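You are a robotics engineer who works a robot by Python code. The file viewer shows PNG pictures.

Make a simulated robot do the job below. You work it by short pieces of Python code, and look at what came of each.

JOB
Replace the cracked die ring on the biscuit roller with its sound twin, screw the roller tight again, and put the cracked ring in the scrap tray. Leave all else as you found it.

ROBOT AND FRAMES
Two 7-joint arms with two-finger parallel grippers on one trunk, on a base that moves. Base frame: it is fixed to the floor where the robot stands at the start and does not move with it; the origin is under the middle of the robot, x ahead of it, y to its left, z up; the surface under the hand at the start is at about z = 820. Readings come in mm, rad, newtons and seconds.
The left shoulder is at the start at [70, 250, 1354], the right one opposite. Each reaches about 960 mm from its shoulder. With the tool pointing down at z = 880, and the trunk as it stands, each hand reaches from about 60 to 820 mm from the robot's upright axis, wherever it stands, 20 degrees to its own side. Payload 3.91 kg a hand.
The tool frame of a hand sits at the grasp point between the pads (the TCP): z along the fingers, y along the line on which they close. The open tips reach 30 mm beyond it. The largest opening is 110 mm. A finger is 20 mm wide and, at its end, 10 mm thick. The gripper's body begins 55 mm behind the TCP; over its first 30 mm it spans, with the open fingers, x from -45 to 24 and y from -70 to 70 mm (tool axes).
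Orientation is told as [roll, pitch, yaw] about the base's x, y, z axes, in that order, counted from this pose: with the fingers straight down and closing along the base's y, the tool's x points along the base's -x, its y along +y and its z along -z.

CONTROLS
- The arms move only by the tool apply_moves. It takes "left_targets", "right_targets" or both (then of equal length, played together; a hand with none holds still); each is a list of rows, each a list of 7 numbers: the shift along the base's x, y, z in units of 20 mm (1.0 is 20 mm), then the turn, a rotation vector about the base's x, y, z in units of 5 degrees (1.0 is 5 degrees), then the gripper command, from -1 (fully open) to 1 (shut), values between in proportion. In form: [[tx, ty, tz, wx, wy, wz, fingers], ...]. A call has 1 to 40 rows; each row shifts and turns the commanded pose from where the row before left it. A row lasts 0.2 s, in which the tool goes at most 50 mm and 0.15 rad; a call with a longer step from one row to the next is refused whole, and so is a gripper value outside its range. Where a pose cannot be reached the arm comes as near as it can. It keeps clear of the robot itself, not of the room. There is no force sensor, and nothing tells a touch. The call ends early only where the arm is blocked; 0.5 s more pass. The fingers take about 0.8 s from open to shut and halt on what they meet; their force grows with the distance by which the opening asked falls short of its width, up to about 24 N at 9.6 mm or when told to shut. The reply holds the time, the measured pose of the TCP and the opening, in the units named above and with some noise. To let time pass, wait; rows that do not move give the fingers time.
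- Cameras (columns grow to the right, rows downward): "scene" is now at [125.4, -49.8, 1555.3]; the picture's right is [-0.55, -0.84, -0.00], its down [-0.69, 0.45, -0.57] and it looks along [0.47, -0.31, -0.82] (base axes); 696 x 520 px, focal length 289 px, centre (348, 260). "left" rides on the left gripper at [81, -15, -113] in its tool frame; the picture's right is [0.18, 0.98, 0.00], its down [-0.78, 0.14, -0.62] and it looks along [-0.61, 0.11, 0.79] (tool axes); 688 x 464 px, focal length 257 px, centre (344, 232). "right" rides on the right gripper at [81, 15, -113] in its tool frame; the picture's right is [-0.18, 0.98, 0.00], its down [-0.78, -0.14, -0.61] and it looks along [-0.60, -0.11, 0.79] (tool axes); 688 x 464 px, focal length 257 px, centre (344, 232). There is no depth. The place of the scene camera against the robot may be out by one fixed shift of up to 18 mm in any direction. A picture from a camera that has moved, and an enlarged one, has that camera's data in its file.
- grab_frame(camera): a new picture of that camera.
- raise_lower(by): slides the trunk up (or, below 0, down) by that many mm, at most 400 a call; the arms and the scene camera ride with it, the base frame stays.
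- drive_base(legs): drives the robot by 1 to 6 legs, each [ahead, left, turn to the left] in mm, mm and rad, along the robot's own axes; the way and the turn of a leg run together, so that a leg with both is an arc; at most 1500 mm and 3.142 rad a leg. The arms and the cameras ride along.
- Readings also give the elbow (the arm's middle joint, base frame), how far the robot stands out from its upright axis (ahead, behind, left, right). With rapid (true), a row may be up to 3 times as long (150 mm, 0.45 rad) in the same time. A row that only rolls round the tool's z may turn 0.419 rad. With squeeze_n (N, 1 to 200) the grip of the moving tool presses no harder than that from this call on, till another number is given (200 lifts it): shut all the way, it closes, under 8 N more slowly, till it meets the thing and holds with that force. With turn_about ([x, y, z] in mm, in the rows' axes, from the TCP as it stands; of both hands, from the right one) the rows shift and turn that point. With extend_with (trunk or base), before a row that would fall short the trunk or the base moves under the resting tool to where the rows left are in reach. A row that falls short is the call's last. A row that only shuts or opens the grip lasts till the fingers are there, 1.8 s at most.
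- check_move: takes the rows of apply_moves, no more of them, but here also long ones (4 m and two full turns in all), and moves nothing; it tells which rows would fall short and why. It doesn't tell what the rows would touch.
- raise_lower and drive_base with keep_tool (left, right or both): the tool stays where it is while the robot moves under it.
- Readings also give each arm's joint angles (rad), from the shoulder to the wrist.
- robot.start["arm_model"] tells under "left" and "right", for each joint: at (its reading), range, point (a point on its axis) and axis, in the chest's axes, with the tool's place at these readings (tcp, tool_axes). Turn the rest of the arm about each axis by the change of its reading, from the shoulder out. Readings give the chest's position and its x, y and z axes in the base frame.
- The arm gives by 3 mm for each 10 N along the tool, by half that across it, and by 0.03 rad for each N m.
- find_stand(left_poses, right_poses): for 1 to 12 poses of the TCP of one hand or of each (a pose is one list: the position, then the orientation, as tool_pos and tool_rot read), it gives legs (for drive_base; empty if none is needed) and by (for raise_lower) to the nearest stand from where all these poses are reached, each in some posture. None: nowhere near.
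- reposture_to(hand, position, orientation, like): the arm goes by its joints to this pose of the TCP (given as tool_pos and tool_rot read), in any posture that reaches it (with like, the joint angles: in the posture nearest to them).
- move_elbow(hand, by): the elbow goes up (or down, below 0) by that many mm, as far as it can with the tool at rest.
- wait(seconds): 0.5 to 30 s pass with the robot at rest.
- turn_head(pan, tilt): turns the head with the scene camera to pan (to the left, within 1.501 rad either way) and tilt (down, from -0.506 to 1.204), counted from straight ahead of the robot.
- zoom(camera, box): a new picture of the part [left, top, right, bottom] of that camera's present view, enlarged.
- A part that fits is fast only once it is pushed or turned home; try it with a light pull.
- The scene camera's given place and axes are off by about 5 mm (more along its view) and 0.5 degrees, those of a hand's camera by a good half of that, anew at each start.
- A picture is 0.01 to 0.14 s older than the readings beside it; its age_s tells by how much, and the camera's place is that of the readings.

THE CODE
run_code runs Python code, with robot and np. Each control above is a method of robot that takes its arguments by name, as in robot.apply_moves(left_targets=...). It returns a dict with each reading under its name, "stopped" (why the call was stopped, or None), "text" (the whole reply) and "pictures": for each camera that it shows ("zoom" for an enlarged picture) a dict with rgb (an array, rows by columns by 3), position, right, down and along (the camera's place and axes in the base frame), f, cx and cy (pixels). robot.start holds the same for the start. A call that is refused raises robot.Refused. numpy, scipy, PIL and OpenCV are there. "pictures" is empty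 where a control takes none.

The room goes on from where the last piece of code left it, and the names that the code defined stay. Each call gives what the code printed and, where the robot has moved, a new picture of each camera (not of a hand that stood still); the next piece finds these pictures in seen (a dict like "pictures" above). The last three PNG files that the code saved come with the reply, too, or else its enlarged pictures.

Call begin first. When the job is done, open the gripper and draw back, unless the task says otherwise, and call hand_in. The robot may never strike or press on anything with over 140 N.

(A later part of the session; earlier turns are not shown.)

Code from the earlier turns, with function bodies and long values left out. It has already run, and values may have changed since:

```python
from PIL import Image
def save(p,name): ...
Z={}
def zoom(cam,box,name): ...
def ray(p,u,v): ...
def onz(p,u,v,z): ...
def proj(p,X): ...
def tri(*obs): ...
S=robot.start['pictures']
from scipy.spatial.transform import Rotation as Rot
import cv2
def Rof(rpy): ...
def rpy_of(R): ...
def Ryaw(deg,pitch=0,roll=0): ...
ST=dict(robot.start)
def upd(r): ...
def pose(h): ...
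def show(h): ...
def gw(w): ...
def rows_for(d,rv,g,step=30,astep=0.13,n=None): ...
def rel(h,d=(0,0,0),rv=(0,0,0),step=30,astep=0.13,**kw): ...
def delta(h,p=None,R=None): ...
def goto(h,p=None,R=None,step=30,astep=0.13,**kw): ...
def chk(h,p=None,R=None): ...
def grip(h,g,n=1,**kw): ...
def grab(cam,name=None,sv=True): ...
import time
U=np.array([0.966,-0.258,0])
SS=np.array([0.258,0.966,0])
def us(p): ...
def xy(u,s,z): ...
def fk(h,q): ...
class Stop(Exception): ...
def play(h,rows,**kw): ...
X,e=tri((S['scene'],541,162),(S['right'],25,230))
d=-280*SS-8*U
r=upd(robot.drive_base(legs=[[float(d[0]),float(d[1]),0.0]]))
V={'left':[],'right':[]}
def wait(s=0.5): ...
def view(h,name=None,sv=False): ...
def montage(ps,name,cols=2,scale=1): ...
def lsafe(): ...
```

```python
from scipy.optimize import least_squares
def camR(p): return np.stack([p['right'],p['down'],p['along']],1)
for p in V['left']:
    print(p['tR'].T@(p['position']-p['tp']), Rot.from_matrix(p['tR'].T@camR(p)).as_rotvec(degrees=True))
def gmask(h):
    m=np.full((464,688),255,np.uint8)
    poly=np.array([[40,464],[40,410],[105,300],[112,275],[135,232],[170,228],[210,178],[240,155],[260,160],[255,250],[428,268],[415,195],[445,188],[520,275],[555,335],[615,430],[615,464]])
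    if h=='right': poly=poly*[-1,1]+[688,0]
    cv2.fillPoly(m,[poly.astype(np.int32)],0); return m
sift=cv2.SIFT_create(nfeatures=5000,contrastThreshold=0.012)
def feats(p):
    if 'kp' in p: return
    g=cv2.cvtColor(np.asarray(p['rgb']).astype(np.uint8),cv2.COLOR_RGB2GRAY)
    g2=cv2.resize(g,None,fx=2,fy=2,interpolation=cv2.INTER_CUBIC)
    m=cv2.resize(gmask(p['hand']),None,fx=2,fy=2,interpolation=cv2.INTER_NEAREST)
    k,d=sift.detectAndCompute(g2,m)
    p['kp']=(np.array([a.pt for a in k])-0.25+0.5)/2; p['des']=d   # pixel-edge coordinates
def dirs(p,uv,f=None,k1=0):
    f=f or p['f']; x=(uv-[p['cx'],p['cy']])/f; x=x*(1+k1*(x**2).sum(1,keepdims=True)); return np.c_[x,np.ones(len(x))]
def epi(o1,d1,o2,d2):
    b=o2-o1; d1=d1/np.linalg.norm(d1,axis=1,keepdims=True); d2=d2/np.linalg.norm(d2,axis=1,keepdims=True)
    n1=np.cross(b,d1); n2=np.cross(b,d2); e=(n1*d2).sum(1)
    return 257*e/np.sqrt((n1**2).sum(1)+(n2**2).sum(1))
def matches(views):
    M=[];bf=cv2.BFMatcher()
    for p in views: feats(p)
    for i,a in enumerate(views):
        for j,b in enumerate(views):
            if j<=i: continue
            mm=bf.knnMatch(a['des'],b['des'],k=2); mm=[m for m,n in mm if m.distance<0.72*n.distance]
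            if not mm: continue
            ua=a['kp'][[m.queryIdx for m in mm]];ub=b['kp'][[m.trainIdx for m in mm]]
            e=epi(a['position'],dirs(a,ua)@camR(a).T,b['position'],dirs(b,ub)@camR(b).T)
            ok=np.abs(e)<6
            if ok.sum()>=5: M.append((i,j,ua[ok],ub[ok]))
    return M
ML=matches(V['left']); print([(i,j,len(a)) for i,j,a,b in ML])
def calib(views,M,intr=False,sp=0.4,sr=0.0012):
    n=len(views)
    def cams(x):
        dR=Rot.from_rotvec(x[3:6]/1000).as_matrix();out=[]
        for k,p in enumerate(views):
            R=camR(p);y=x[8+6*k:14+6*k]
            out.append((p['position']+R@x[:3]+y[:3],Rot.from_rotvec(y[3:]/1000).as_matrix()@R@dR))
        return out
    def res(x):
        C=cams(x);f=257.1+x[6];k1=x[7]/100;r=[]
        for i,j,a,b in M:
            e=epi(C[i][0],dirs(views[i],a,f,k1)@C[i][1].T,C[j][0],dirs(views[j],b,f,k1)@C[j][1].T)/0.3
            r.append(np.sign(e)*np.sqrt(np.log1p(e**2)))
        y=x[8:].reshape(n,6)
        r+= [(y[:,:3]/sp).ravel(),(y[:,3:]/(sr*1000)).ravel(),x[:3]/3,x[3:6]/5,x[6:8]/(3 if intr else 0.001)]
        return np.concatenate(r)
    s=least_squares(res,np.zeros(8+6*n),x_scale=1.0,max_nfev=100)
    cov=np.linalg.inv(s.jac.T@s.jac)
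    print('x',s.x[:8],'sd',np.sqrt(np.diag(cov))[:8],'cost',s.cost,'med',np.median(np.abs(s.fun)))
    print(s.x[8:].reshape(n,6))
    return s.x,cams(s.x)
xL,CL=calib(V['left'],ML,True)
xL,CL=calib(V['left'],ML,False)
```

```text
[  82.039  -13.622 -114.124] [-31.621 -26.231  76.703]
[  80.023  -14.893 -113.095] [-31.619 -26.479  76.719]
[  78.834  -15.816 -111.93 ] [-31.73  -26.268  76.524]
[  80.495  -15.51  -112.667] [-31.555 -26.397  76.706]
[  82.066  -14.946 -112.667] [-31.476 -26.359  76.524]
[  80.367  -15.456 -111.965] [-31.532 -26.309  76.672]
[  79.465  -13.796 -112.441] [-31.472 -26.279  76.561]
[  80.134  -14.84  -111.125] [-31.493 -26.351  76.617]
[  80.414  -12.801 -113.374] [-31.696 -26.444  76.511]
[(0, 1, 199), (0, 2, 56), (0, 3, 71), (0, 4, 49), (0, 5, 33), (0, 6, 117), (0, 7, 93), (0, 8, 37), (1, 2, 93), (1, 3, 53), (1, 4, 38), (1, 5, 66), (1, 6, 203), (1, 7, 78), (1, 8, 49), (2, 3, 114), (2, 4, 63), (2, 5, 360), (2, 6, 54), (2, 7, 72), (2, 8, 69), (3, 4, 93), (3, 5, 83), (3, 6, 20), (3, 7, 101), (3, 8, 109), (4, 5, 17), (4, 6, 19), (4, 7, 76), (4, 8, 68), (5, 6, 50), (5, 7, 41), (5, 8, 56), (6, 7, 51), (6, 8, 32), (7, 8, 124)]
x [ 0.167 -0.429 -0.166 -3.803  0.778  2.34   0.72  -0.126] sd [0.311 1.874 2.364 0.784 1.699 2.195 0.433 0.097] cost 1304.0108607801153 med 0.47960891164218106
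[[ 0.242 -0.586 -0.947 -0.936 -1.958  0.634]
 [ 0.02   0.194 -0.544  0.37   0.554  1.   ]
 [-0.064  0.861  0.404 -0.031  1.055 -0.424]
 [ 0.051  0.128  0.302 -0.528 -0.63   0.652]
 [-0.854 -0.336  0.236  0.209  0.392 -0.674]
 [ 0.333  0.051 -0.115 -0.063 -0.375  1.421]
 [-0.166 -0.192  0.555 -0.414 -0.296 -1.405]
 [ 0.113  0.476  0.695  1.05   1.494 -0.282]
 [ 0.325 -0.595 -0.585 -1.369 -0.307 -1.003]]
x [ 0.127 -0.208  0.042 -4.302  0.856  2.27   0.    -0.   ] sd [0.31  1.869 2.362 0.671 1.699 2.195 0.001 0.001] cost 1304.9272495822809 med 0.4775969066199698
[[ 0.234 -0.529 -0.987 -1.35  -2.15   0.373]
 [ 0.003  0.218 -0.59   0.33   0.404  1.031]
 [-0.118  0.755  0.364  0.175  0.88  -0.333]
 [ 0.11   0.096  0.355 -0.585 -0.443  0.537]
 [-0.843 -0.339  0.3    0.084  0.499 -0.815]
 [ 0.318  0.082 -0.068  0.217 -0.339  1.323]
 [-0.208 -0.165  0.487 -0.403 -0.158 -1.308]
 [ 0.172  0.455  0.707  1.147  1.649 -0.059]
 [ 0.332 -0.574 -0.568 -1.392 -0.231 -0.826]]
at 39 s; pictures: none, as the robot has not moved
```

```python
for i in range(8):
    r=wait(0.5); p=robot.grab_frame(camera='left')['pictures']['left']; tp,tR=pose('left')
    print(ST['time_s'],tp,ST['left_tool_rot'],p['position'],tR.T@(p['position']-tp),ST['chest position'],ST['left_joint angles'])
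```

```text
39.9 [ 480.3 -288.5 1109.2] [-0.007, -0.002, 1.396] [ 478.1 -370.  1222.5] [  80.414  -12.801 -113.374] [-75.2, -273.9, 1396.7] [1.098, 0.227, -1.218, 1.618, 1.1, -1.803, 2.644]
40.4 [ 480.3 -288.5 1109.2] [-0.007, -0.002, 1.396] [ 478.1 -370.  1222.5] [  80.414  -12.801 -113.374] [-75.2, -273.9, 1396.7] [1.098, 0.227, -1.218, 1.618, 1.1, -1.803, 2.644]
40.9 [ 480.3 -288.5 1109.2] [-0.007, -0.002, 1.396] [ 478.1 -370.  1222.5] [  80.414  -12.801 -113.374] [-75.2, -273.9, 1396.7] [1.098, 0.227, -1.218, 1.618, 1.1, -1.803, 2.644]
41.4 [ 480.3 -288.5 1109.2] [-0.007, -0.002, 1.396] [ 478.1 -370.  1222.5] [  80.414  -12.801 -113.374] [-75.2, -273.9, 1396.7] [1.098, 0.227, -1.218, 1.618, 1.1, -1.803, 2.644]
41.9 [ 480.3 -288.5 1109.2] [-0.007, -0.002, 1.396] [ 478.1 -370.  1222.5] [  80.414  -12.801 -113.374] [-75.2, -273.9, 1396.7] [1.098, 0.227, -1.218, 1.618, 1.1, -1.803, 2.644]
42.4 [ 480.3 -288.5 1109.2] [-0.007, -0.002, 1.396] [ 478.1 -370.  1222.5] [  80.414  -12.801 -113.374] [-75.2, -273.9, 1396.7] [1.098, 0.227, -1.218, 1.618, 1.1, -1.803, 2.644]
42.9 [ 480.3 -288.5 1109.2] [-0.007, -0.002, 1.396] [ 478.  -370.  1222.5] [  80.431  -12.702 -113.375] [-75.2, -273.9, 1396.7] [1.098, 0.227, -1.218, 1.618, 1.1, -1.803, 2.644]
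43.5 [ 480.3 -288.5 1109.2] [-0.007, -0.002, 1.396] [ 478.1 -370.  1222.5] [  80.414  -12.801 -113.374] [-75.2, -273.9, 1396.7] [1.098, 0.227, -1.218, 1.618, 1.1, -1.803, 2.644]
at 43 s; pictures: scene
```

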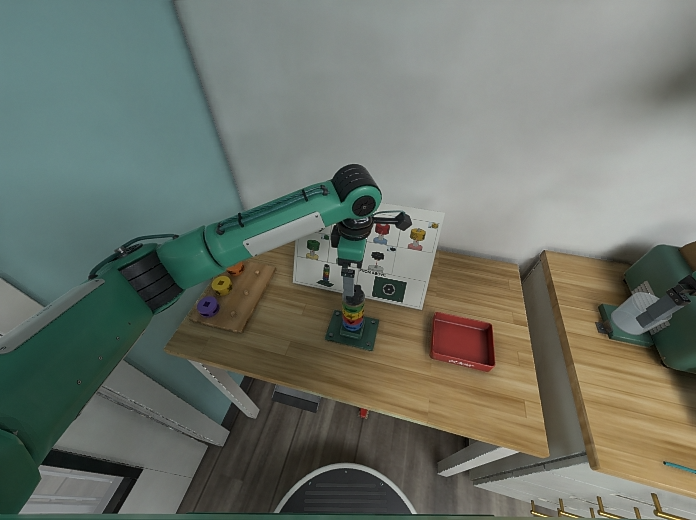

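```python
x2,C2=calib(V['left'],ML,False,sp=0.01,sr=0.00002)
for i in range(8):
    rel('left',[0,0,3]); p=robot.grab_frame(camera='left')['pictures']['left']; tp,tR=pose('left')
    print(ST['time_s'],tp,ST['left_tool_rot'],p['position'],Rot.from_matrix(camR(p)).as_rotvec()*1000,tR.T@(p['position']-tp),ST['chest position'])
```

```text
x [ 1.367 -4.108  5.078 -4.788 -2.679  4.441  0.     0.   ] sd [0.099 1.589 2.008 0.388 0.342 0.372 0.001 0.001] cost 1894.1175283932494 med 0.9093029998682782
[[ 0.011 -0.002  0.002 -0.004 -0.02  -0.002]
 [-0.01   0.005 -0.006  0.01   0.02   0.007]
 [-0.019  0.013 -0.016  0.017  0.043  0.005]
 [ 0.001 -0.002  0.001 -0.006 -0.     0.   ]
 [-0.008 -0.003  0.    -0.004  0.011 -0.004]
 [ 0.018 -0.004  0.012 -0.006 -0.042  0.006]
 [-0.001 -0.008  0.002 -0.014 -0.    -0.012]
 [ 0.003  0.008  0.004  0.013 -0.007  0.002]
 [ 0.005 -0.007  0.    -0.01  -0.007 -0.002]]
43.9 [ 479.9 -288.8 1111.7] [-0.007, -0.002, 1.396] [ 480.  -370.3 1225.3] [ -11.579 2964.088 1024.795] [  80.013  -15.068 -113.658] [-75.2, -274.0, 1396.7]
44.5 [ 480.9 -288.6 1114.4] [-0.007, -0.002, 1.396] [ 478.2 -372.3 1226.7] [ -12.053 2964.185 1025.426] [  82.669  -12.684 -112.38 ] [-75.2, -274.0, 1396.7]
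44.9 [ 479.2 -289.5 1118.4] [-0.007, -0.002, 1.396] [ 477.9 -371.8 1231. ] [ -12.766 2962.991 1024.948] [  81.047  -13.821 -112.668] [-75.2, -273.9, 1396.7]
45.4 [ 479.4 -288.3 1120.5] [-0.007, -0.002, 1.396] [ 478.3 -370.7 1234.6] [ -10.539 2964.508 1024.074] [  81.107  -14.046 -114.167] [-75.2, -273.9, 1396.7]
45.9 [ 480.8 -287.6 1123.5] [-0.007, -0.002, 1.396] [ 479.5 -370.4 1237.4] [  -8.853 2965.233 1023.248] [  81.536  -13.917 -113.969] [-75.2, -274.0, 1396.7]
46.4 [ 479.7 -288.7 1127.8] [-0.007, -0.002, 1.396] [ 479.2 -370.9 1240.9] [ -10.682 2963.706 1021.841] [  80.808  -14.595 -113.162] [-75.2, -274.0, 1396.7]
46.9 [ 479.8 -289.2 1131. ] [-0.007, -0.002, 1.396] [ 480.  -371.1 1243.9] [ -10.686 2964.846 1022.416] [  80.391  -15.231 -112.957] [-75.2, -274.0, 1396.7]
47.4 [ 481.2 -289.7 1133.4] [-0.007, -0.002, 1.396] [ 480.8 -371.1 1247. ] [ -10.117 2964.542 1023.541] [  80.002  -14.558 -113.661] [-75.2, -274.0, 1396.7]
at 47 s; pictures: scene, left
```

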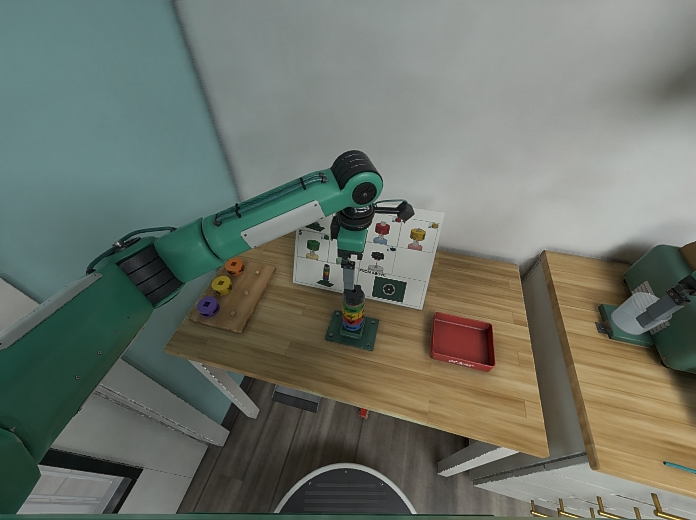

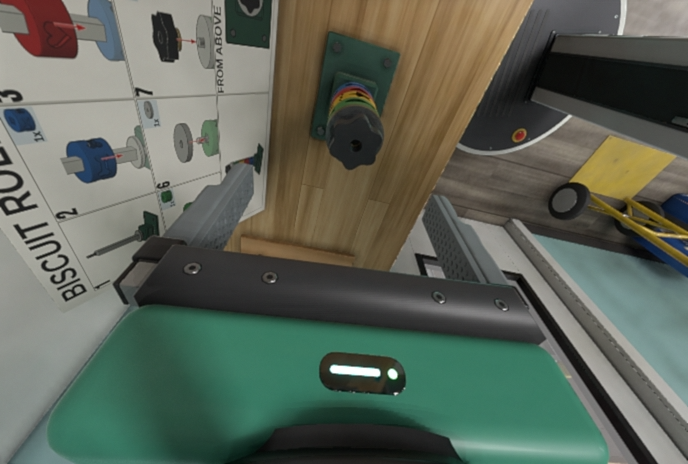

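```python
CMD={};LOG={'left':[],'right':[]}
def resync(h): CMD[h]=list(pose(h)); LOG[h]=[]
for h in ('left','right'): resync(h)
def err(h):
    p,R=pose(h); return np.r_[p-CMD[h][0],1000*Rot.from_matrix(R@CMD[h][1].T).as_rotvec()]
def play(h,rows,log=True,**kw):
    r=None
    for i in range(0,len(rows),40):
        ch=rows[i:i+40]
        r=upd(robot.apply_moves(**{h+'_targets':ch},**kw))
        for w in ch:
            CMD[h][0]=CMD[h][0]+20*np.array(w[:3]); CMD[h][1]=Rot.from_rotvec(np.radians(5*np.array(w[3:6]))).as_matrix()@CMD[h][1]
        if r.get('stopped'):
            print(r['text']); print('was commanded',CMD[h][0]); resync(h); raise Stop(r['stopped'])
    if log: LOG[h].append(err(h))
    return r
def delta(h,p=None,R=None):
    p0,Rc=CMD[h]
    d=np.zeros(3) if p is None else np.array(p,float)-p0
    rv=np.zeros(3) if R is None else Rot.from_matrix(R@Rc.T).as_rotvec()
    return d,rv
def show(h):
    print(h,'cmd',CMD[h][0].round(1),np.degrees(rpy_of(CMD[h][1])).round(1),'err',err(h).round(1),'w',ST[h+'_width'],'q',np.array(ST[h+'_joint angles']).round(2),'elb',np.round(ST[h+'_elbow']),'t',ST['time_s'])
def view(h,name=None,sv=False,w=True):
    if w: wait(0.5)
    r=robot.grab_frame(camera=h); p=r['pictures'][h]; p['hand']=h
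    p['tp'],p['tR']=pose(h); p['cp'],p['cR']=CMD[h][0].copy(),CMD[h][1].copy(); V[h].append(p)
    if name:
        Z[name]=p
        if sv: save(p,name+'.png')
    return p
VL0=V['left']; V['left']=[]
for p_,y_ in [([480,-290,1100],(60,0,0)),([480,-290,1090],(15,0,0)),([480,-290,1080],(-15,0,0)),([400,-270,1100],(-15,-25,0)),([500,-290,1120],(-15,15,0)),([490,-210,1100],(-15,0,-25)),([460,-350,1110],(-15,0,20)),([480,-290,1090],(-60,0,0)),([480,-290,1090],(-105,0,0)),([490,-190,1080],(-105,-25,0)),([480,-290,1100],(-150,0,0)),([480,-290,1100],(-195,0,0))]:
    goto('left',p_,Ryaw(*y_),step=25); view('left'); show('left'); lsafe()
montage(V['left'],'m',4,0.5)
print(np.mean(LOG['left'],0),np.std(LOG['left'],0))
```

```text
left cmd [ 480. -290. 1100.] [ 0.  0. 60.] err [-0.3  0.5  0.5 -1.1  4.1  0.8] w 110.1 q [ 1.12  0.24 -1.26  1.61  1.13 -1.76  2.31] elb [ 346.   54. 1230.] t 49.0
left cmd [ 480. -290. 1090.] [ 0.  0. 15.] err [-1.   0.7 -0.7  2.6  1.7  0.2] w 110.1 q [ 1.17  0.25 -1.36  1.6   1.18 -1.68  1.54] elb [ 350.   60. 1250.] t 51.3
left cmd [ 480. -290. 1080.] [  0.   0. -15.] err [-1.8  0.  -0.1  3.7  6.3  3.8] w 110.1 q [ 1.21  0.26 -1.43  1.59  1.23 -1.62  1.03] elb [ 355.   64. 1260.] t 53.1
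left cmd [ 400. -270. 1100.] [  0. -25. -15.] err [-0.2  1.5  0.7  3.   0.6  3.1] w 110.1 q [ 1.17  0.41 -1.52  2.1   0.76 -1.58  1.38] elb [ 333.  123. 1251.] t 55.0
left cmd [ 500. -290. 1120.] [ -0.  15. -15.] err [-0.2  0.7 -0.4  5.3  5.  -0.2] w 110.1 q [ 1.27  0.17 -1.37  1.35  1.46 -1.81  0.91] elb [ 370.   26. 1284.] t 57.2
left cmd [ 490. -210. 1100.] [-25.   0. -15.] err [-1.9  3.2  0.8  4.2 -1.1  0.8] w 110.1 q [ 1.06  0.56 -1.19  1.69  1.46 -1.4   0.75] elb [ 294.  175. 1235.] t 59.0
left cmd [ 460. -350. 1110.] [ 20.   0. -15.] err [ 0.7 -0.4 -2.5  5.5  1.6  4.8] w 110.1 q [ 1.38 -0.02 -1.63  1.44  1.26 -1.82  1.2 ] elb [ 382.  -51. 1320.] t 62.1
left cmd [ 480. -290. 1090.] [  0.   0. -60.] err [ 0.7  1.6 -0.   4.   1.1  1.2] w 110.1 q [ 1.33  0.27 -1.57  1.6   1.34 -1.52  0.28] elb [ 370.   68. 1310.] t 65.2
left cmd [ 480. -290. 1090.] [   0.    0. -105.] err [-1.2  1.2 -0.3  2.6 -1.7 -1.4] w 110.1 q [ 1.38  0.27 -1.62  1.6   1.37 -1.48 -0.49] elb [ 374.   66. 1321.] t 67.6
left cmd [ 490. -190. 1080.] [   0.  -25. -105.] err [-3.7  2.5  0.5  1.6 -3.2  2.9] w 110.1 q [ 1.21  0.64 -1.45  1.69  1.59 -1.21 -0.86] elb [ 301.  202. 1280.] t 69.5
Traceback (most recent call last):
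  File "code14", line 35, in <module>
    goto('left',p_,Ryaw(*y_),step=25); view('left'); show('left'); lsafe()
                                                                   ~~~~~^^
  File "code10", line 20, in lsafe
    if e[1]>270: raise Stop('left elbow near wall %s'%e)
                 ^^^^^^^^^^^^^^^^^^^^^^^^^^^^^^^^^^^^^^^
Stop: left elbow near wall [ 238.489  272.23  1280.2  ]
at 69 s; pictures: scene, left
```

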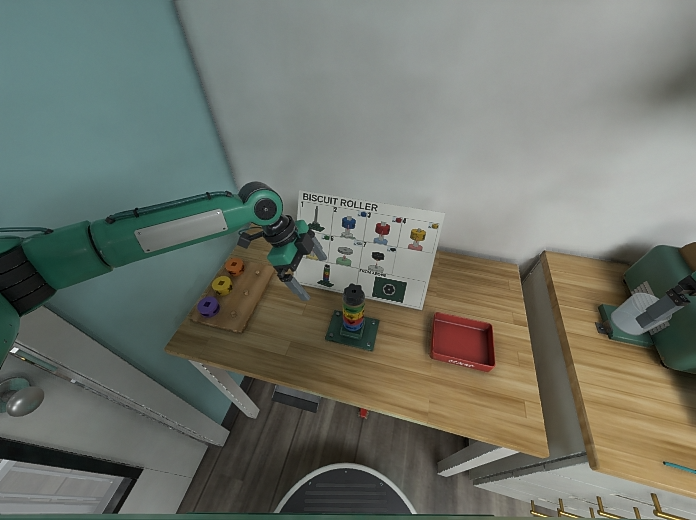

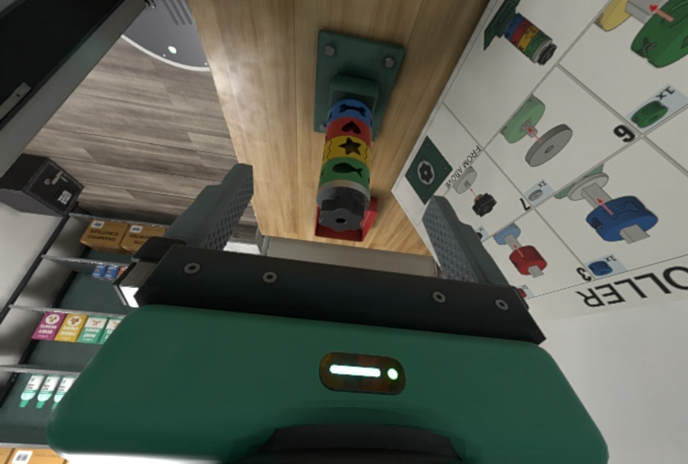

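```python
zoom('scene',[290,185,450,315],'sheet')
zoom('scene',[318,275,390,355],'s1')
zoom('left',[280,20,420,240],'l1')
def mount(views):
    t=np.mean([p['tR'].T@(p['position']-p['tp']) for p in views],0)
    R=Rot.from_matrix([p['tR'].T@camR(p) for p in views]).mean().as_matrix(); return t,R
NOM={}
allL=VL0+V['left']; NOM['left']=mount(allL); print(NOM['left'])
def fused(p):
    t,Rm=NOM[p['hand']]
    Rt=Rot.from_matrix([camR(p)@Rm.T,p['tR']]).mean(weights=[3,1]).as_matrix()
    return 0.6*p['tp']+0.4*(p['position']-Rt@t),Rt
from scipy.sparse import lil_matrix
def calib2(views,M,h):
    n=len(views);t0,Rm=NOM[h];F=[fused(p) for p in views]
    def cams(x):
        X=Rm@Rot.from_rotvec(x[3:6]/1000).as_matrix();t=t0+x[:3];out=[]
        for k in range(n):
            y=x[6+6*k:12+6*k];Rt=Rot.from_rotvec(y[3:]/1000).as_matrix()@F[k][1];tp=F[k][0]+y[:3]
            out.append((tp+Rt@t,Rt@X,tp,Rt))
        return out
    D=[(i,j,dirs(views[i],a),dirs(views[j],b)) for i,j,a,b in M]
    def res(x):
        C=cams(x);r=[]
        for i,j,a,b in D:
            e=epi(C[i][0],a@C[i][1].T,C[j][0],b@C[j][1].T)/0.3
            r.append(0.8*np.sign(e)*np.sqrt(np.log1p(e**2)))
        y=x[6:].reshape(n,6)
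        r+= [(y[:,:3]/0.55).ravel(),(y[:,3:]/1.0).ravel(),x[:3]/2,x[3:6]/4]
        return np.concatenate(r)
    s=least_squares(res,np.zeros(6+6*n),max_nfev=40)
    cov=np.linalg.inv(s.jac.T@s.jac)
    print('x',s.x[:6],'sd',np.sqrt(np.diag(cov))[:6],'cost',s.cost,'med',np.median(np.abs(s.fun)),'pose rms',s.x[6:].reshape(n,6).std(0))
    C=cams(s.x)
    for p,c in zip(views,C): p['ba']=c
    return t0+s.x[:3],Rm@Rot.from_rotvec(s.x[3:6]/1000).as_matrix()
t=time.time();ML=matches(allL);print(sum(len(m[2]) for m in ML))
HE={};HE['left']=calib2(allL,ML,'left');print(HE['left'],time.time()-t)
for p in V['left']: print(p['cp'],p['ba'][2]-p['cp'],1000*Rot.from_matrix(p['ba'][3]@p['cR'].T).as_rotvec())
```

```text
(array([  80.863,  -14.656, -112.78 ]), array([[ 0.178, -0.776, -0.605],
       [ 0.984,  0.14 ,  0.11 ],
       [-0.   , -0.615,  0.788]]))
16709
x [ 0.034  0.046 -0.505 -4.734  1.632  1.363] sd [0.342 0.215 1.03  0.404 0.791 0.936] cost 4574.234539041913 med 0.36532921966555393 pose rms [0.299 0.313 0.399 0.566 0.521 0.533]
(array([  80.897,  -14.61 , -113.285]), array([[ 0.178, -0.773, -0.609],
       [ 0.984,  0.139,  0.112],
       [-0.002, -0.619,  0.785]])) 90.91873502731323
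[ 480. -290. 1100.] [-0.732  1.265  0.407] [-1.819  4.648  1.963]
[ 480. -290. 1090.] [-1.771  0.573 -0.393] [2.879 2.199 1.067]
[ 480. -290. 1080.] [-1.521  0.506  0.041] [3.991 6.191 2.068]
[ 400. -270. 1100.] [-0.196  0.584  1.545] [3.092 0.483 3.673]
[ 500. -290. 1120.] [-0.894  1.244 -0.059] [ 5.905  3.36  -0.857]
[ 490. -210. 1100.] [-2.269  2.627  1.413] [ 2.51  -0.702  0.827]
[ 460. -350. 1110.] [ 0.361 -0.778 -2.151] [5.395 1.783 6.084]
[ 480. -290. 1090.] [0.646 1.543 0.157] [4.019 1.781 1.025]
[ 480. -290. 1090.] [-1.167  1.38  -0.062] [ 3.547 -0.429 -2.14 ]
[ 490. -190. 1080.] [-3.315  3.34  -0.673] [ 1.113 -3.056  2.62 ]
at 69 s; pictures: sheet.png, s1.png, l1.png
```

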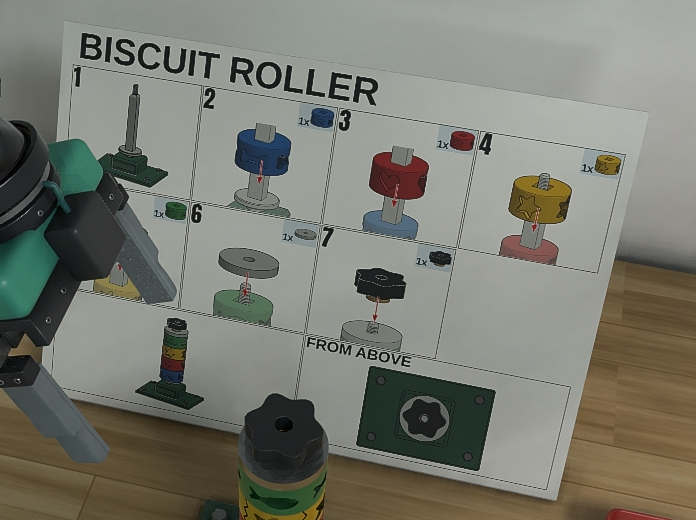

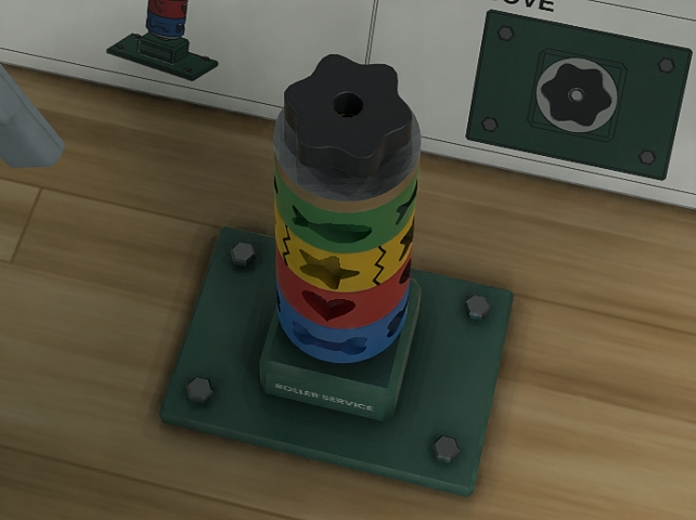

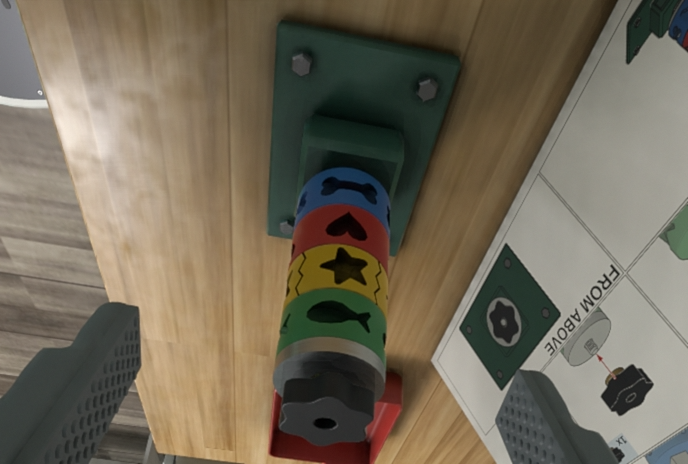

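```python
def cor(p,base=None):
    b=base if base is not None else p
    if 'ba' in b: o,R=b['ba'][:2]; tp,Rt=b['ba'][2:]
    else:
        tp,Rt=fused(b); t,X=HE[b['hand']]; o,R=tp+Rt@t,Rt@X
    q=dict(p); q.update(position=o,right=R[:,0],down=R[:,1],along=R[:,2],ftp=tp,fR=Rt); return q
def crop(p,c,half,scale):
    u0,v0=int(round(c[0]))-half,int(round(c[1]))-half
    im=np.asarray(p['rgb']).astype(np.uint8)
    M=np.array([[scale,0,(-u0+0.5)*scale-0.5],[0,scale,(-v0+0.5)*scale-0.5]],float)
    q=dict(p); q['rgb']=cv2.warpAffine(im,M,(2*half*scale,2*half*scale),flags=cv2.INTER_CUBIC)
    q['f']=p['f']*scale;q['cx']=(p['cx']-u0)*scale;q['cy']=(p['cy']-v0)*scale; return q
def circ(c,r,n=90):
    a=np.linspace(0,2*np.pi,n); return np.array(c,float)+r*np.c_[np.cos(a),np.sin(a),0*a]
def draw(p,curves,col=(0,255,255),dots=False):
    im=np.ascontiguousarray(np.asarray(p['rgb']).astype(np.uint8)).copy()
    for c in curves:
        uv=proj(p,c)-0.5
        if dots:
            for a in uv.reshape(-1,2): cv2.circle(im,tuple(np.round(a*16).astype(int).tolist()),10,col,-1,cv2.LINE_AA,4)
        else: cv2.polylines(im,[np.round(uv*16).astype(np.int32)],False,col,1,cv2.LINE_AA,4)
    q=dict(p);q['rgb']=im;return q
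def ortho(p,c,half=40,res=8,yaw=0):
    # top-down picture of plane z=c[2]; up = direction yaw, left = yaw+90
    n=int(2*half*res);g=(np.arange(n)+0.5)/res-half
    a=np.radians(yaw);e1=np.array([np.cos(a),np.sin(a),0]);e2=np.array([-np.sin(a),np.cos(a),0])
    X=np.array(c,float)-g[:,None,None]*e1-g[None,:,None]*e2
    uv=(proj(p,X)-0.5).astype(np.float32)
    return cv2.remap(np.asarray(p['rgb']).astype(np.uint8),uv[...,0],uv[...,1],cv2.INTER_CUBIC)
def gam(im,g=0.6): return (255*(np.asarray(im)/255.)**g).astype(np.uint8)
obs=[]
K0=np.array([477,-290,1017.])
ims=[]
for p in V['left']:
    q=cor(p); c=crop(q,proj(q,K0),20,8); c['rgb']=gam(c['rgb']); ims.append(draw(c,[circ(K0,5,20)],dots=True))
montage(ims,'m',5)
```

```text
at 69 s; pictures: m.png
```

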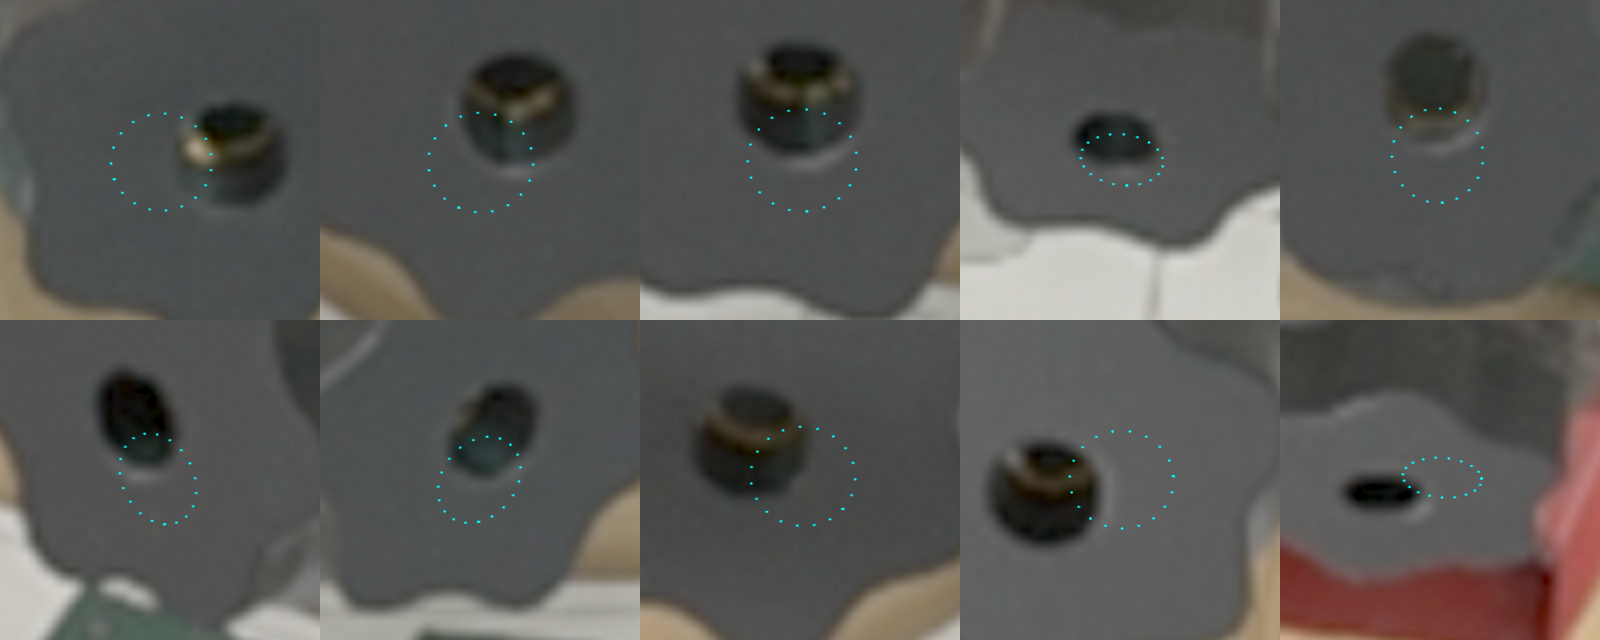

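```python
pts=[(232,156),(519,111),(799,101),(1116,140),(1437,87),(135,420),(494,432),(749,442),(1045,493),(1383,493)]
obs=[(ims[k],u-320*(k%5),v-320*(k//5)) for k,(u,v) in enumerate(pts)]
K,e=tri(*obs);print(K,e)
pl=V['left'][-1]
zz=zoom('left',[305,85,385,240],'l2'); q=cor(zz,pl)
curves=[circ([K[0],K[1],z],30) for z in range(860,1021,20)]
d=draw(q,curves,dots=True); 
o=[gam(ortho(cor(V['left'][k]),K,40,5,0)) for k in (0,2,7,8)]
montage(o,'m',2)
# side ortho: unwrap the cylinder
def unwrap(q,c,r,z0,z1,a0,res=5,span=80):
    a=np.radians(a0+np.linspace(-span,span,400));z=np.arange(z1,z0,-1/res)
    X=np.stack([c[0]+r*np.cos(a)[None,:]+0*z[:,None],c[1]+r*np.sin(a)[None,:]+0*z[:,None],z[:,None]+0*a[None,:]],-1)
    uv=(proj(q,X)-0.5).astype(np.float32)
    im=cv2.remap(np.asarray(q['rgb']).astype(np.uint8),uv[...,0],uv[...,1],cv2.INTER_CUBIC); im=np.ascontiguousarray(gam(im,0.7))
    for zz in range(int(z0//10*10+10),int(z1),10):
        y=int((z1-zz)*res); cv2.line(im,(190,y),(210,y),(0,255,255),1); cv2.putText(im,str(zz),(215,y+4),0,0.4,(0,255,255),1)
    return im
save(d,'d.png')
montage([unwrap(q,K,30,840,1020,75),unwrap(cor(V['left'][3]),K,30,840,1020,165)],'u',2)
```

```text
[ 469.866 -289.544 1019.81 ] [0.1, 0.1, 0.2, 0.2, 0.4, 0.2, 0.4, 0.3, 0.2, 0.3]
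at 69 s; pictures: m.png, d.png, u.png
```

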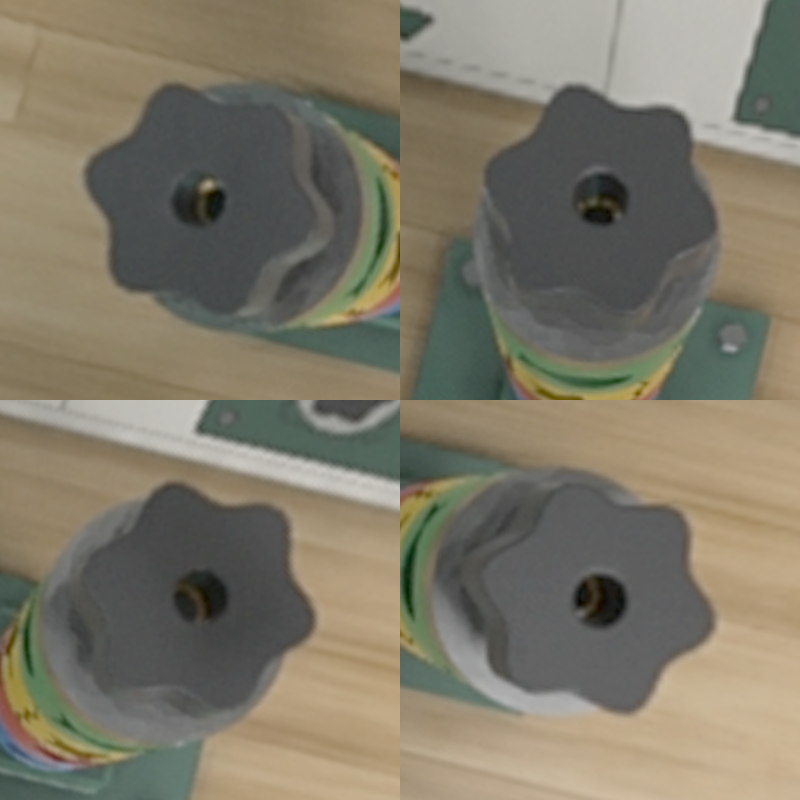

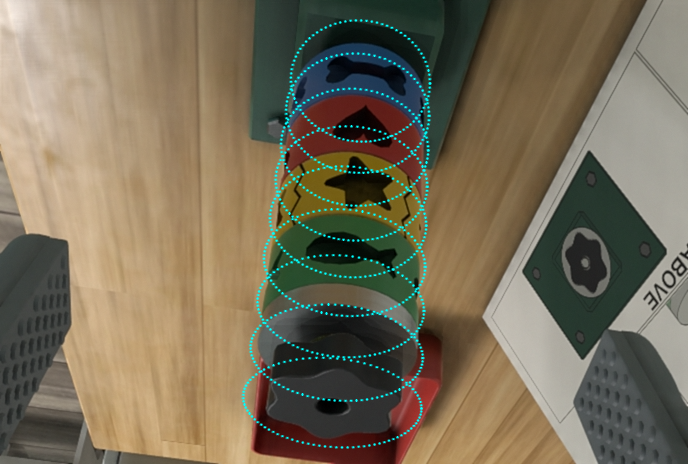

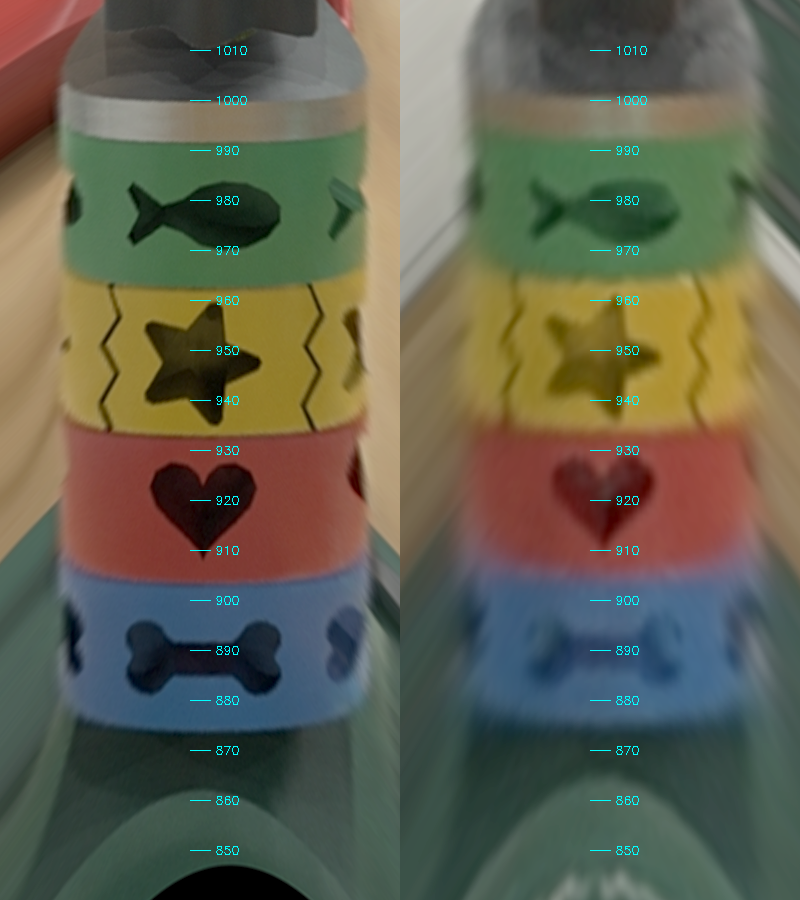

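```python
montage([unwrap(q,K,r_,860,1020,75) for r_ in (27,28,29)],'u',3)
def lgoto(p=None,R=None,chunk=50,lim=280,step=25):
    d,rv=delta('left',p,R); n=max(1,int(np.ceil(max(np.linalg.norm(d)/chunk,np.linalg.norm(rv)/0.5))))
    for i in range(n):
        e0=us(ST['left_elbow'])[1]
        rel('left',d/n,rv/n,step=step); e=us(ST['left_elbow'])[1]
        if e>lim and e>e0: raise Stop('left elbow near wall %s'%e)
    print('elbow s',round(e))
lgoto([530,-200,1090],Ryaw(-45)); show('left')
lgoto([590,-60,1070],Ryaw(-15)); show('left'); view('left')
lgoto([600,30,1000],Ryaw(-15)); show('left'); view('left')
```

```text
elbow s 214
left cmd [ 530. -200. 1090.] [ -0.   0. -45.] err [-1.2  2.1 -0.3  8.5 -5.6  3.4] w 110.1 q [ 1.35  0.43 -1.56  1.57  1.36 -1.49  0.36] elb [ 351.  127. 1320.] t 72.5
elbow s 268
left cmd [ 590.  -60. 1070.] [  0.   0. -15.] err [-1.3  0.6  0.7  7.6  5.2 -3.2] w 110.1 q [ 1.32  0.61 -1.54  1.41  1.39 -1.44  0.54] elb [ 319.  193. 1317.] t 76.4
Traceback (most recent call last):
  File "code18", line 12, in <module>
    lgoto([600,30,1000],Ryaw(-15)); show('left'); view('left')
    ~~~~~^^^^^^^^^^^^^^^^^^^^^^^^^
  File "code18", line 8, in lgoto
    if e>lim and e>e0: raise Stop('left elbow near wall %s'%e)
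                       ^^^^^^^^^^^^^^^^^^^^^^^^^^^^^^^^^^^^^^^
Stop: left elbow near wall 283.7376
at 79 s; pictures: scene, left, u.png
```

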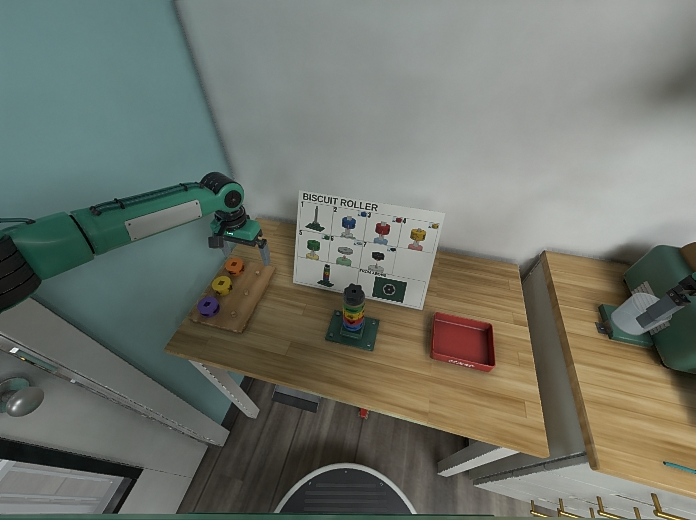

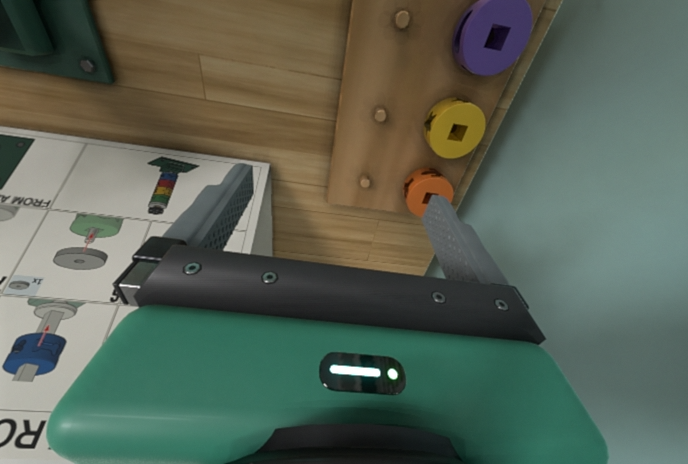

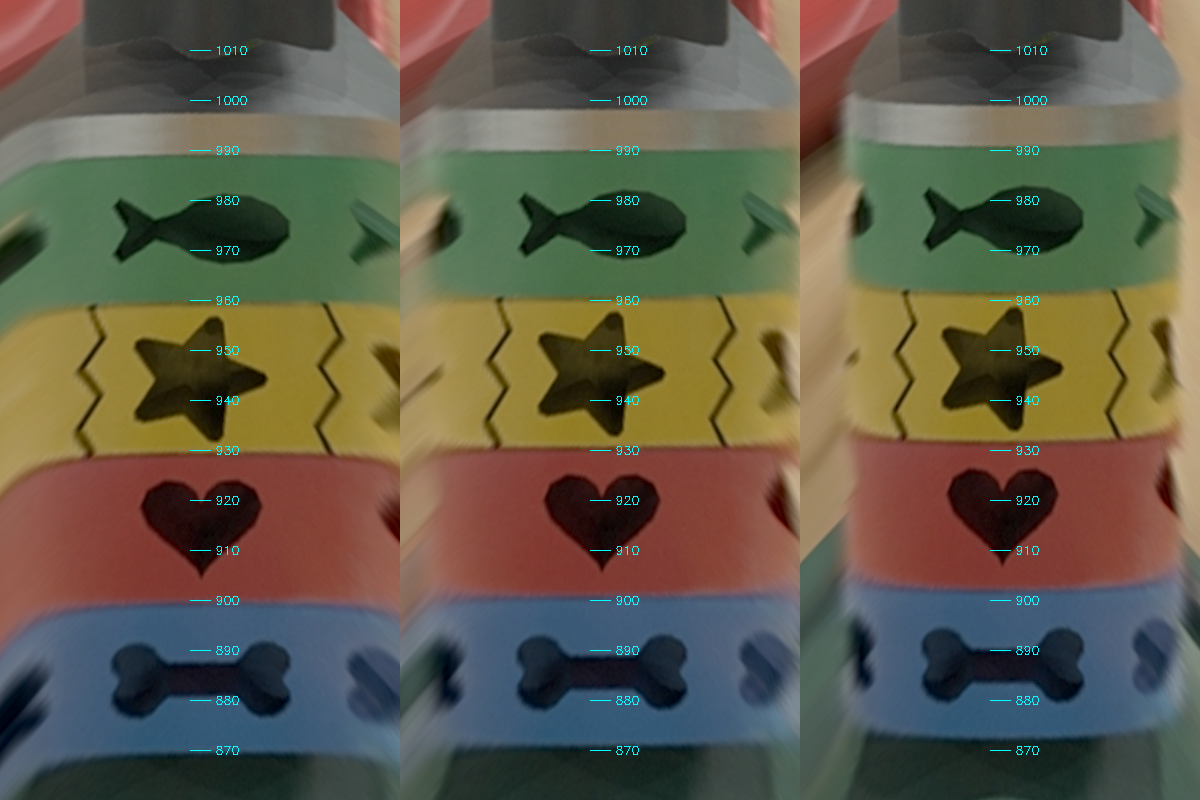

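```python
show('left')
r=upd(robot.move_elbow(hand='left',by=-140)); print(r['text']); show('left'); print(us(ST['left_elbow']))
view('left')
```

```text
left cmd [ 596.7   -0.  1023.3] [  0.   0. -15.] err [-2.4  1.6  0.2  7.6  5.2 -3.2] w 110.1 q [ 1.25  0.67 -1.53  1.34  1.36 -1.36  0.41] elb [ 300.  214. 1299.] t 78.8
time_s: 80.5
left_tool_pos: [594.6, 1.9, 1023.3]
left_tool_rot: [0.005, 0.007, -0.265]
left_width: 110.1
left_joint angles: [0.794, 0.478, -0.684, 1.332, 0.792, -1.768, 0.192]
left_elbow: [257.4, 152.1, 1156.2]
right_tool_pos: [318.7, -839.7, 1177.9]
right_tool_rot: [0.004, 0.002, 0.003]
right_width: 110.1
right_joint angles: [-0.106, 2.159, -0.485, 1.99, 1.997, -0.845, 0.136]
right_elbow: [33.9, -858.9, 1608.6]
trunk travel left (down, up): [-834.0, 106.0]
robot x, y, heading: [-82.9, -270.7, 0.002]
stands out: [729.0, 290.0, 507.0, 665.0]
chest position: [-75.6, -273.3, 1398.8]
chest axes: [[1.0, 0.0032, -0.0032], [-0.0032, 1.0, 0.0011], [0.0032, -0.0011, 1.0]]
head pan, tilt: [0.0, 0.85]
left cmd [ 596.7   -0.  1023.3] [  0.   0. -15.] err [-2.1  1.9 -0.   6.7  5.5 -3.2] w 110.1 q [ 0.79  0.48 -0.68  1.33  0.79 -1.77  0.19] elb [ 257.  152. 1156.] t 80.5
[ 209.407  213.338 1156.2  ]
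at 81 s; pictures: scene
```

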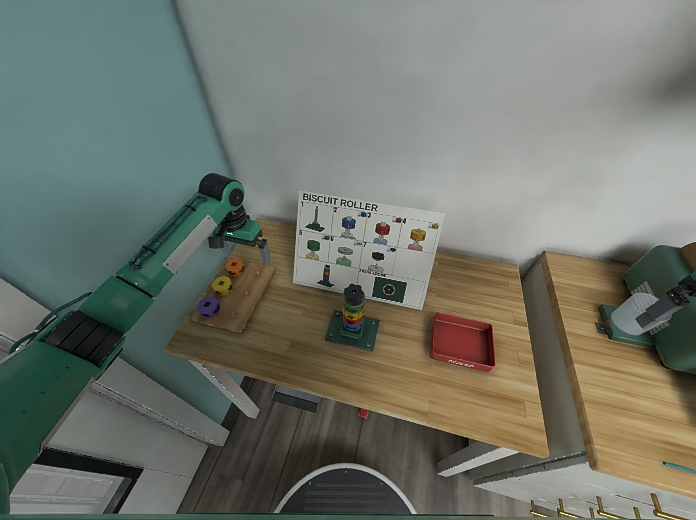

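```python
def toolcam(h,p):
    t,X=HE[h];q=dict(p);q.update(position=t,right=X[:,0],down=X[:,1],along=X[:,2]);return q
pl=V['left'][-1];tc=toolcam('left',pl)
def onplane(p,u,v,n,c):
    o,d=ray(p,u,v);n=np.array(n,float);return o+d*(c-o@n)/(d@n)
for n_,uv in [('tipL',(252,166)),('tipR',(432,196))]: print(n_,onz(tc,*uv,30))
for n_,uv in [('rail L',(113,285)),('rail R',(546,342)),('green L',(48,425)),('green R',(608,455))]: print(n_,onplane(tc,*uv,[1,0,0],24),onplane(tc,*uv,[1,0,0],30))
sc=seen['scene']
print('floor',[us(onz(sc,*uv,0)) for uv in [(226,420),(248,385)]])
print('corner',us(onz(sc,166,352,820)),us(onz(cor(pl),560,0,820)),us(onz(cor(pl),424,274,820)))
zoom('scene',[150,200,300,450],'a')
zoom('left',[330,0,570,240],'l3'); Z['l3']=cor(Z['l3'],pl)
```

```text
tipL [  9.003 -56.419  30.   ]
tipR [ 8.593 55.998 30.   ]
rail L [ 24.    -60.188 -72.853] [ 30.    -55.382 -77.117]
rail R [ 24.     52.583 -76.374] [ 30.     45.497 -80.266]
green L [  24.     -52.029 -100.101] [  30.     -48.083 -101.491]
green R [  24.      49.869 -100.512] [  30.      43.069 -101.859]
floor [array([313.301, 433.209,   0.   ]), array([494.278, 408.071,   0.   ])]
corner [333.046 343.311 820.   ] [435.87  334.705 820.   ] [806.662 344.28  820.   ]
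at 81 s; pictures: a.png, l3.png
```

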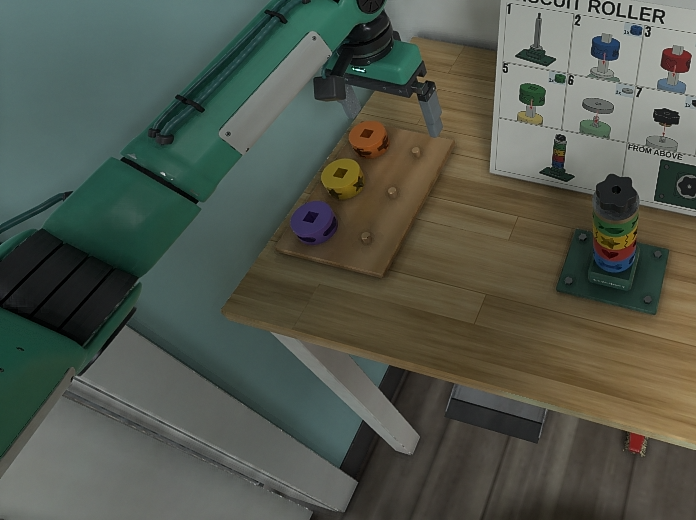

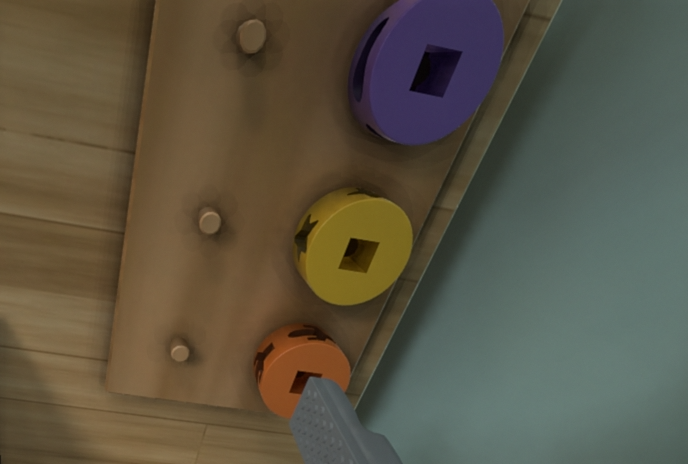

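```python
Y0=onz(Z['l3'],359,255,862);print(Y0,us(Y0))
lgoto([Y0[0]-15,Y0[1]-50,990],Ryaw(-15),chunk=40);view('left');show('left')
lgoto([Y0[0],Y0[1]-5,950],Ryaw(-15),chunk=30);pv=view('left');show('left')
Z['y1']=cor(zoom('left',[260,70,440,230],'y1'),pv)
Y1,e=tri((Z['l3'],359,255),(cor(pv),*proj(cor(pv),Y0)));print(proj(cor(pv),Y0))
```

```text
[605.768 121.454 862.   ] [553.837 273.613 862.   ]
elbow s 238
left cmd [590.8  71.5 990. ] [  0.   0. -15.] err [-2.7  0.7 -0.4  6.9  6.4 -5.2] w 110.1 q [ 0.74  0.57 -0.65  1.28  0.81 -1.68  0.08] elb [ 235.  184. 1156.] t 83.9
elbow s 235
left cmd [605.8 116.5 950. ] [  0.   0. -15.] err [-2.7  0.7  0.2  5.3  0.6  1.8] w 110.1 q [ 0.75  0.56 -0.65  1.1   0.8  -1.56 -0.04] elb [ 238.  180. 1159.] t 86.5
[347.358 160.893]
at 86 s; pictures: scene, left, y1.png
```

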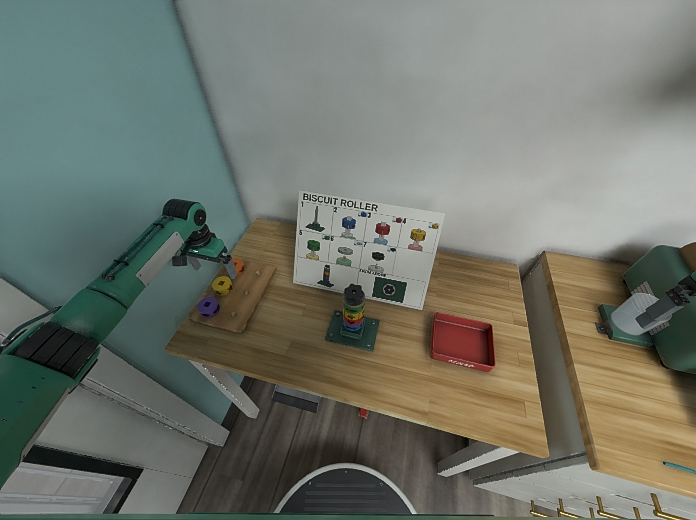

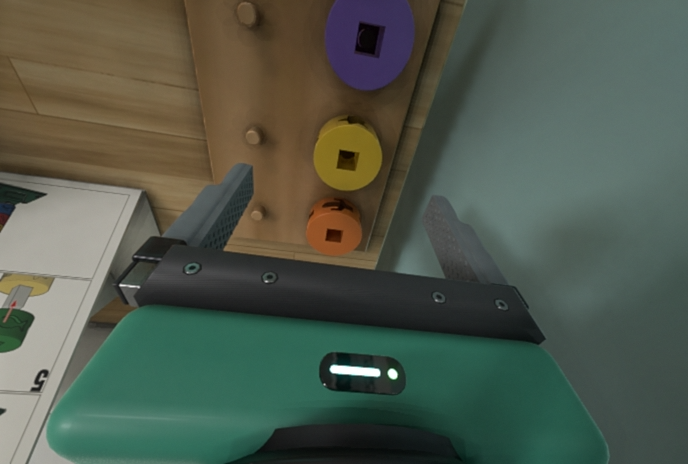

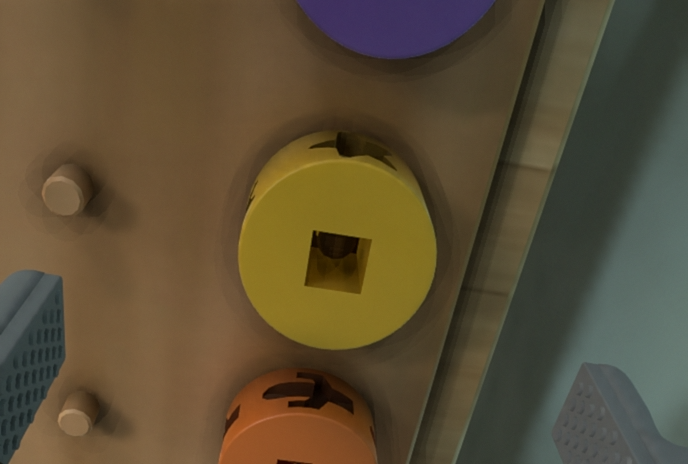

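```python
a=[(313,231),(372,238),(361,294),(304,286)];b=[(350,238),(379,242),(368,272),(338,269)]
P=[]
for u,v in zip(a,b):
    X,e=tri((Z['y1'],*u),(Z['l3'],*v));P.append(X);print(X,e)
P=np.array(P);print(P.mean(0))
def sqinfo(P):
    P=np.array(P);d=np.roll(P,-1,0)-P;ang=np.degrees(np.arctan2(d[:,1],d[:,0]));return P.mean(0),np.linalg.norm(d,axis=1),(ang+45)%90-45
print(sqinfo([onz(Z['y1'],*u,862) for u in a]))
print('peg mid',tri((Z['y1'],63,197),(Z['l3'],209,222)),'peg far',tri((Z['y1'],75,421),(Z['l3'],179,353)))
print('peg near',tri((cor(pv),246,13),(Z['l3'],251,36)))
lgoto([597,70,1020],Ryaw(-15),chunk=40);show('left')
goto('right',[380,-560,1160],Ryaw(0),step=30);show('right');view('right')
```

```text
[596.758 115.687 860.265] [0.2, 0.2]
[600.447 131.93  859.379] [0.2, 0.2]
[615.341 127.925 862.427] [0.0, 0.0]
[612.538 111.686 860.805] [0.3, 0.3]
[606.271 121.807 860.719]
(array([605.593, 121.791, 862.   ]), array([16.386, 16.776, 16.66 , 16.297]), array([-11.55 , -13.276, -13.234, -14.264]))
peg mid (array([587.129,  43.063, 842.05 ]), [0.2, 0.2]) peg far (array([666.077,  23.505, 841.056]), [0.2, 0.2])
peg near (array([508.329,  62.206, 841.894]), [0.4, 0.4])
elbow s 241
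left cmd [ 597.   70. 1020.] [  0.   0. -15.] err [-1.2  0.4 -0.6  7.3  0.1  4.8] w 110.1 q [ 0.78  0.56 -0.64  1.3   0.82 -1.74  0.09] elb [ 243.  184. 1164.] t 89.1
right cmd [ 380. -560. 1160.] [ 0.  0. -0.] err [-0.5 -2.1  0.7 -0.   2.   3. ] w 110.1 q [-0.81  2.35  0.45  2.19  1.75 -0.88  1.04] elb [ 212. -801. 1584.] t 91.7
at 92 s; pictures: scene, right, left
```

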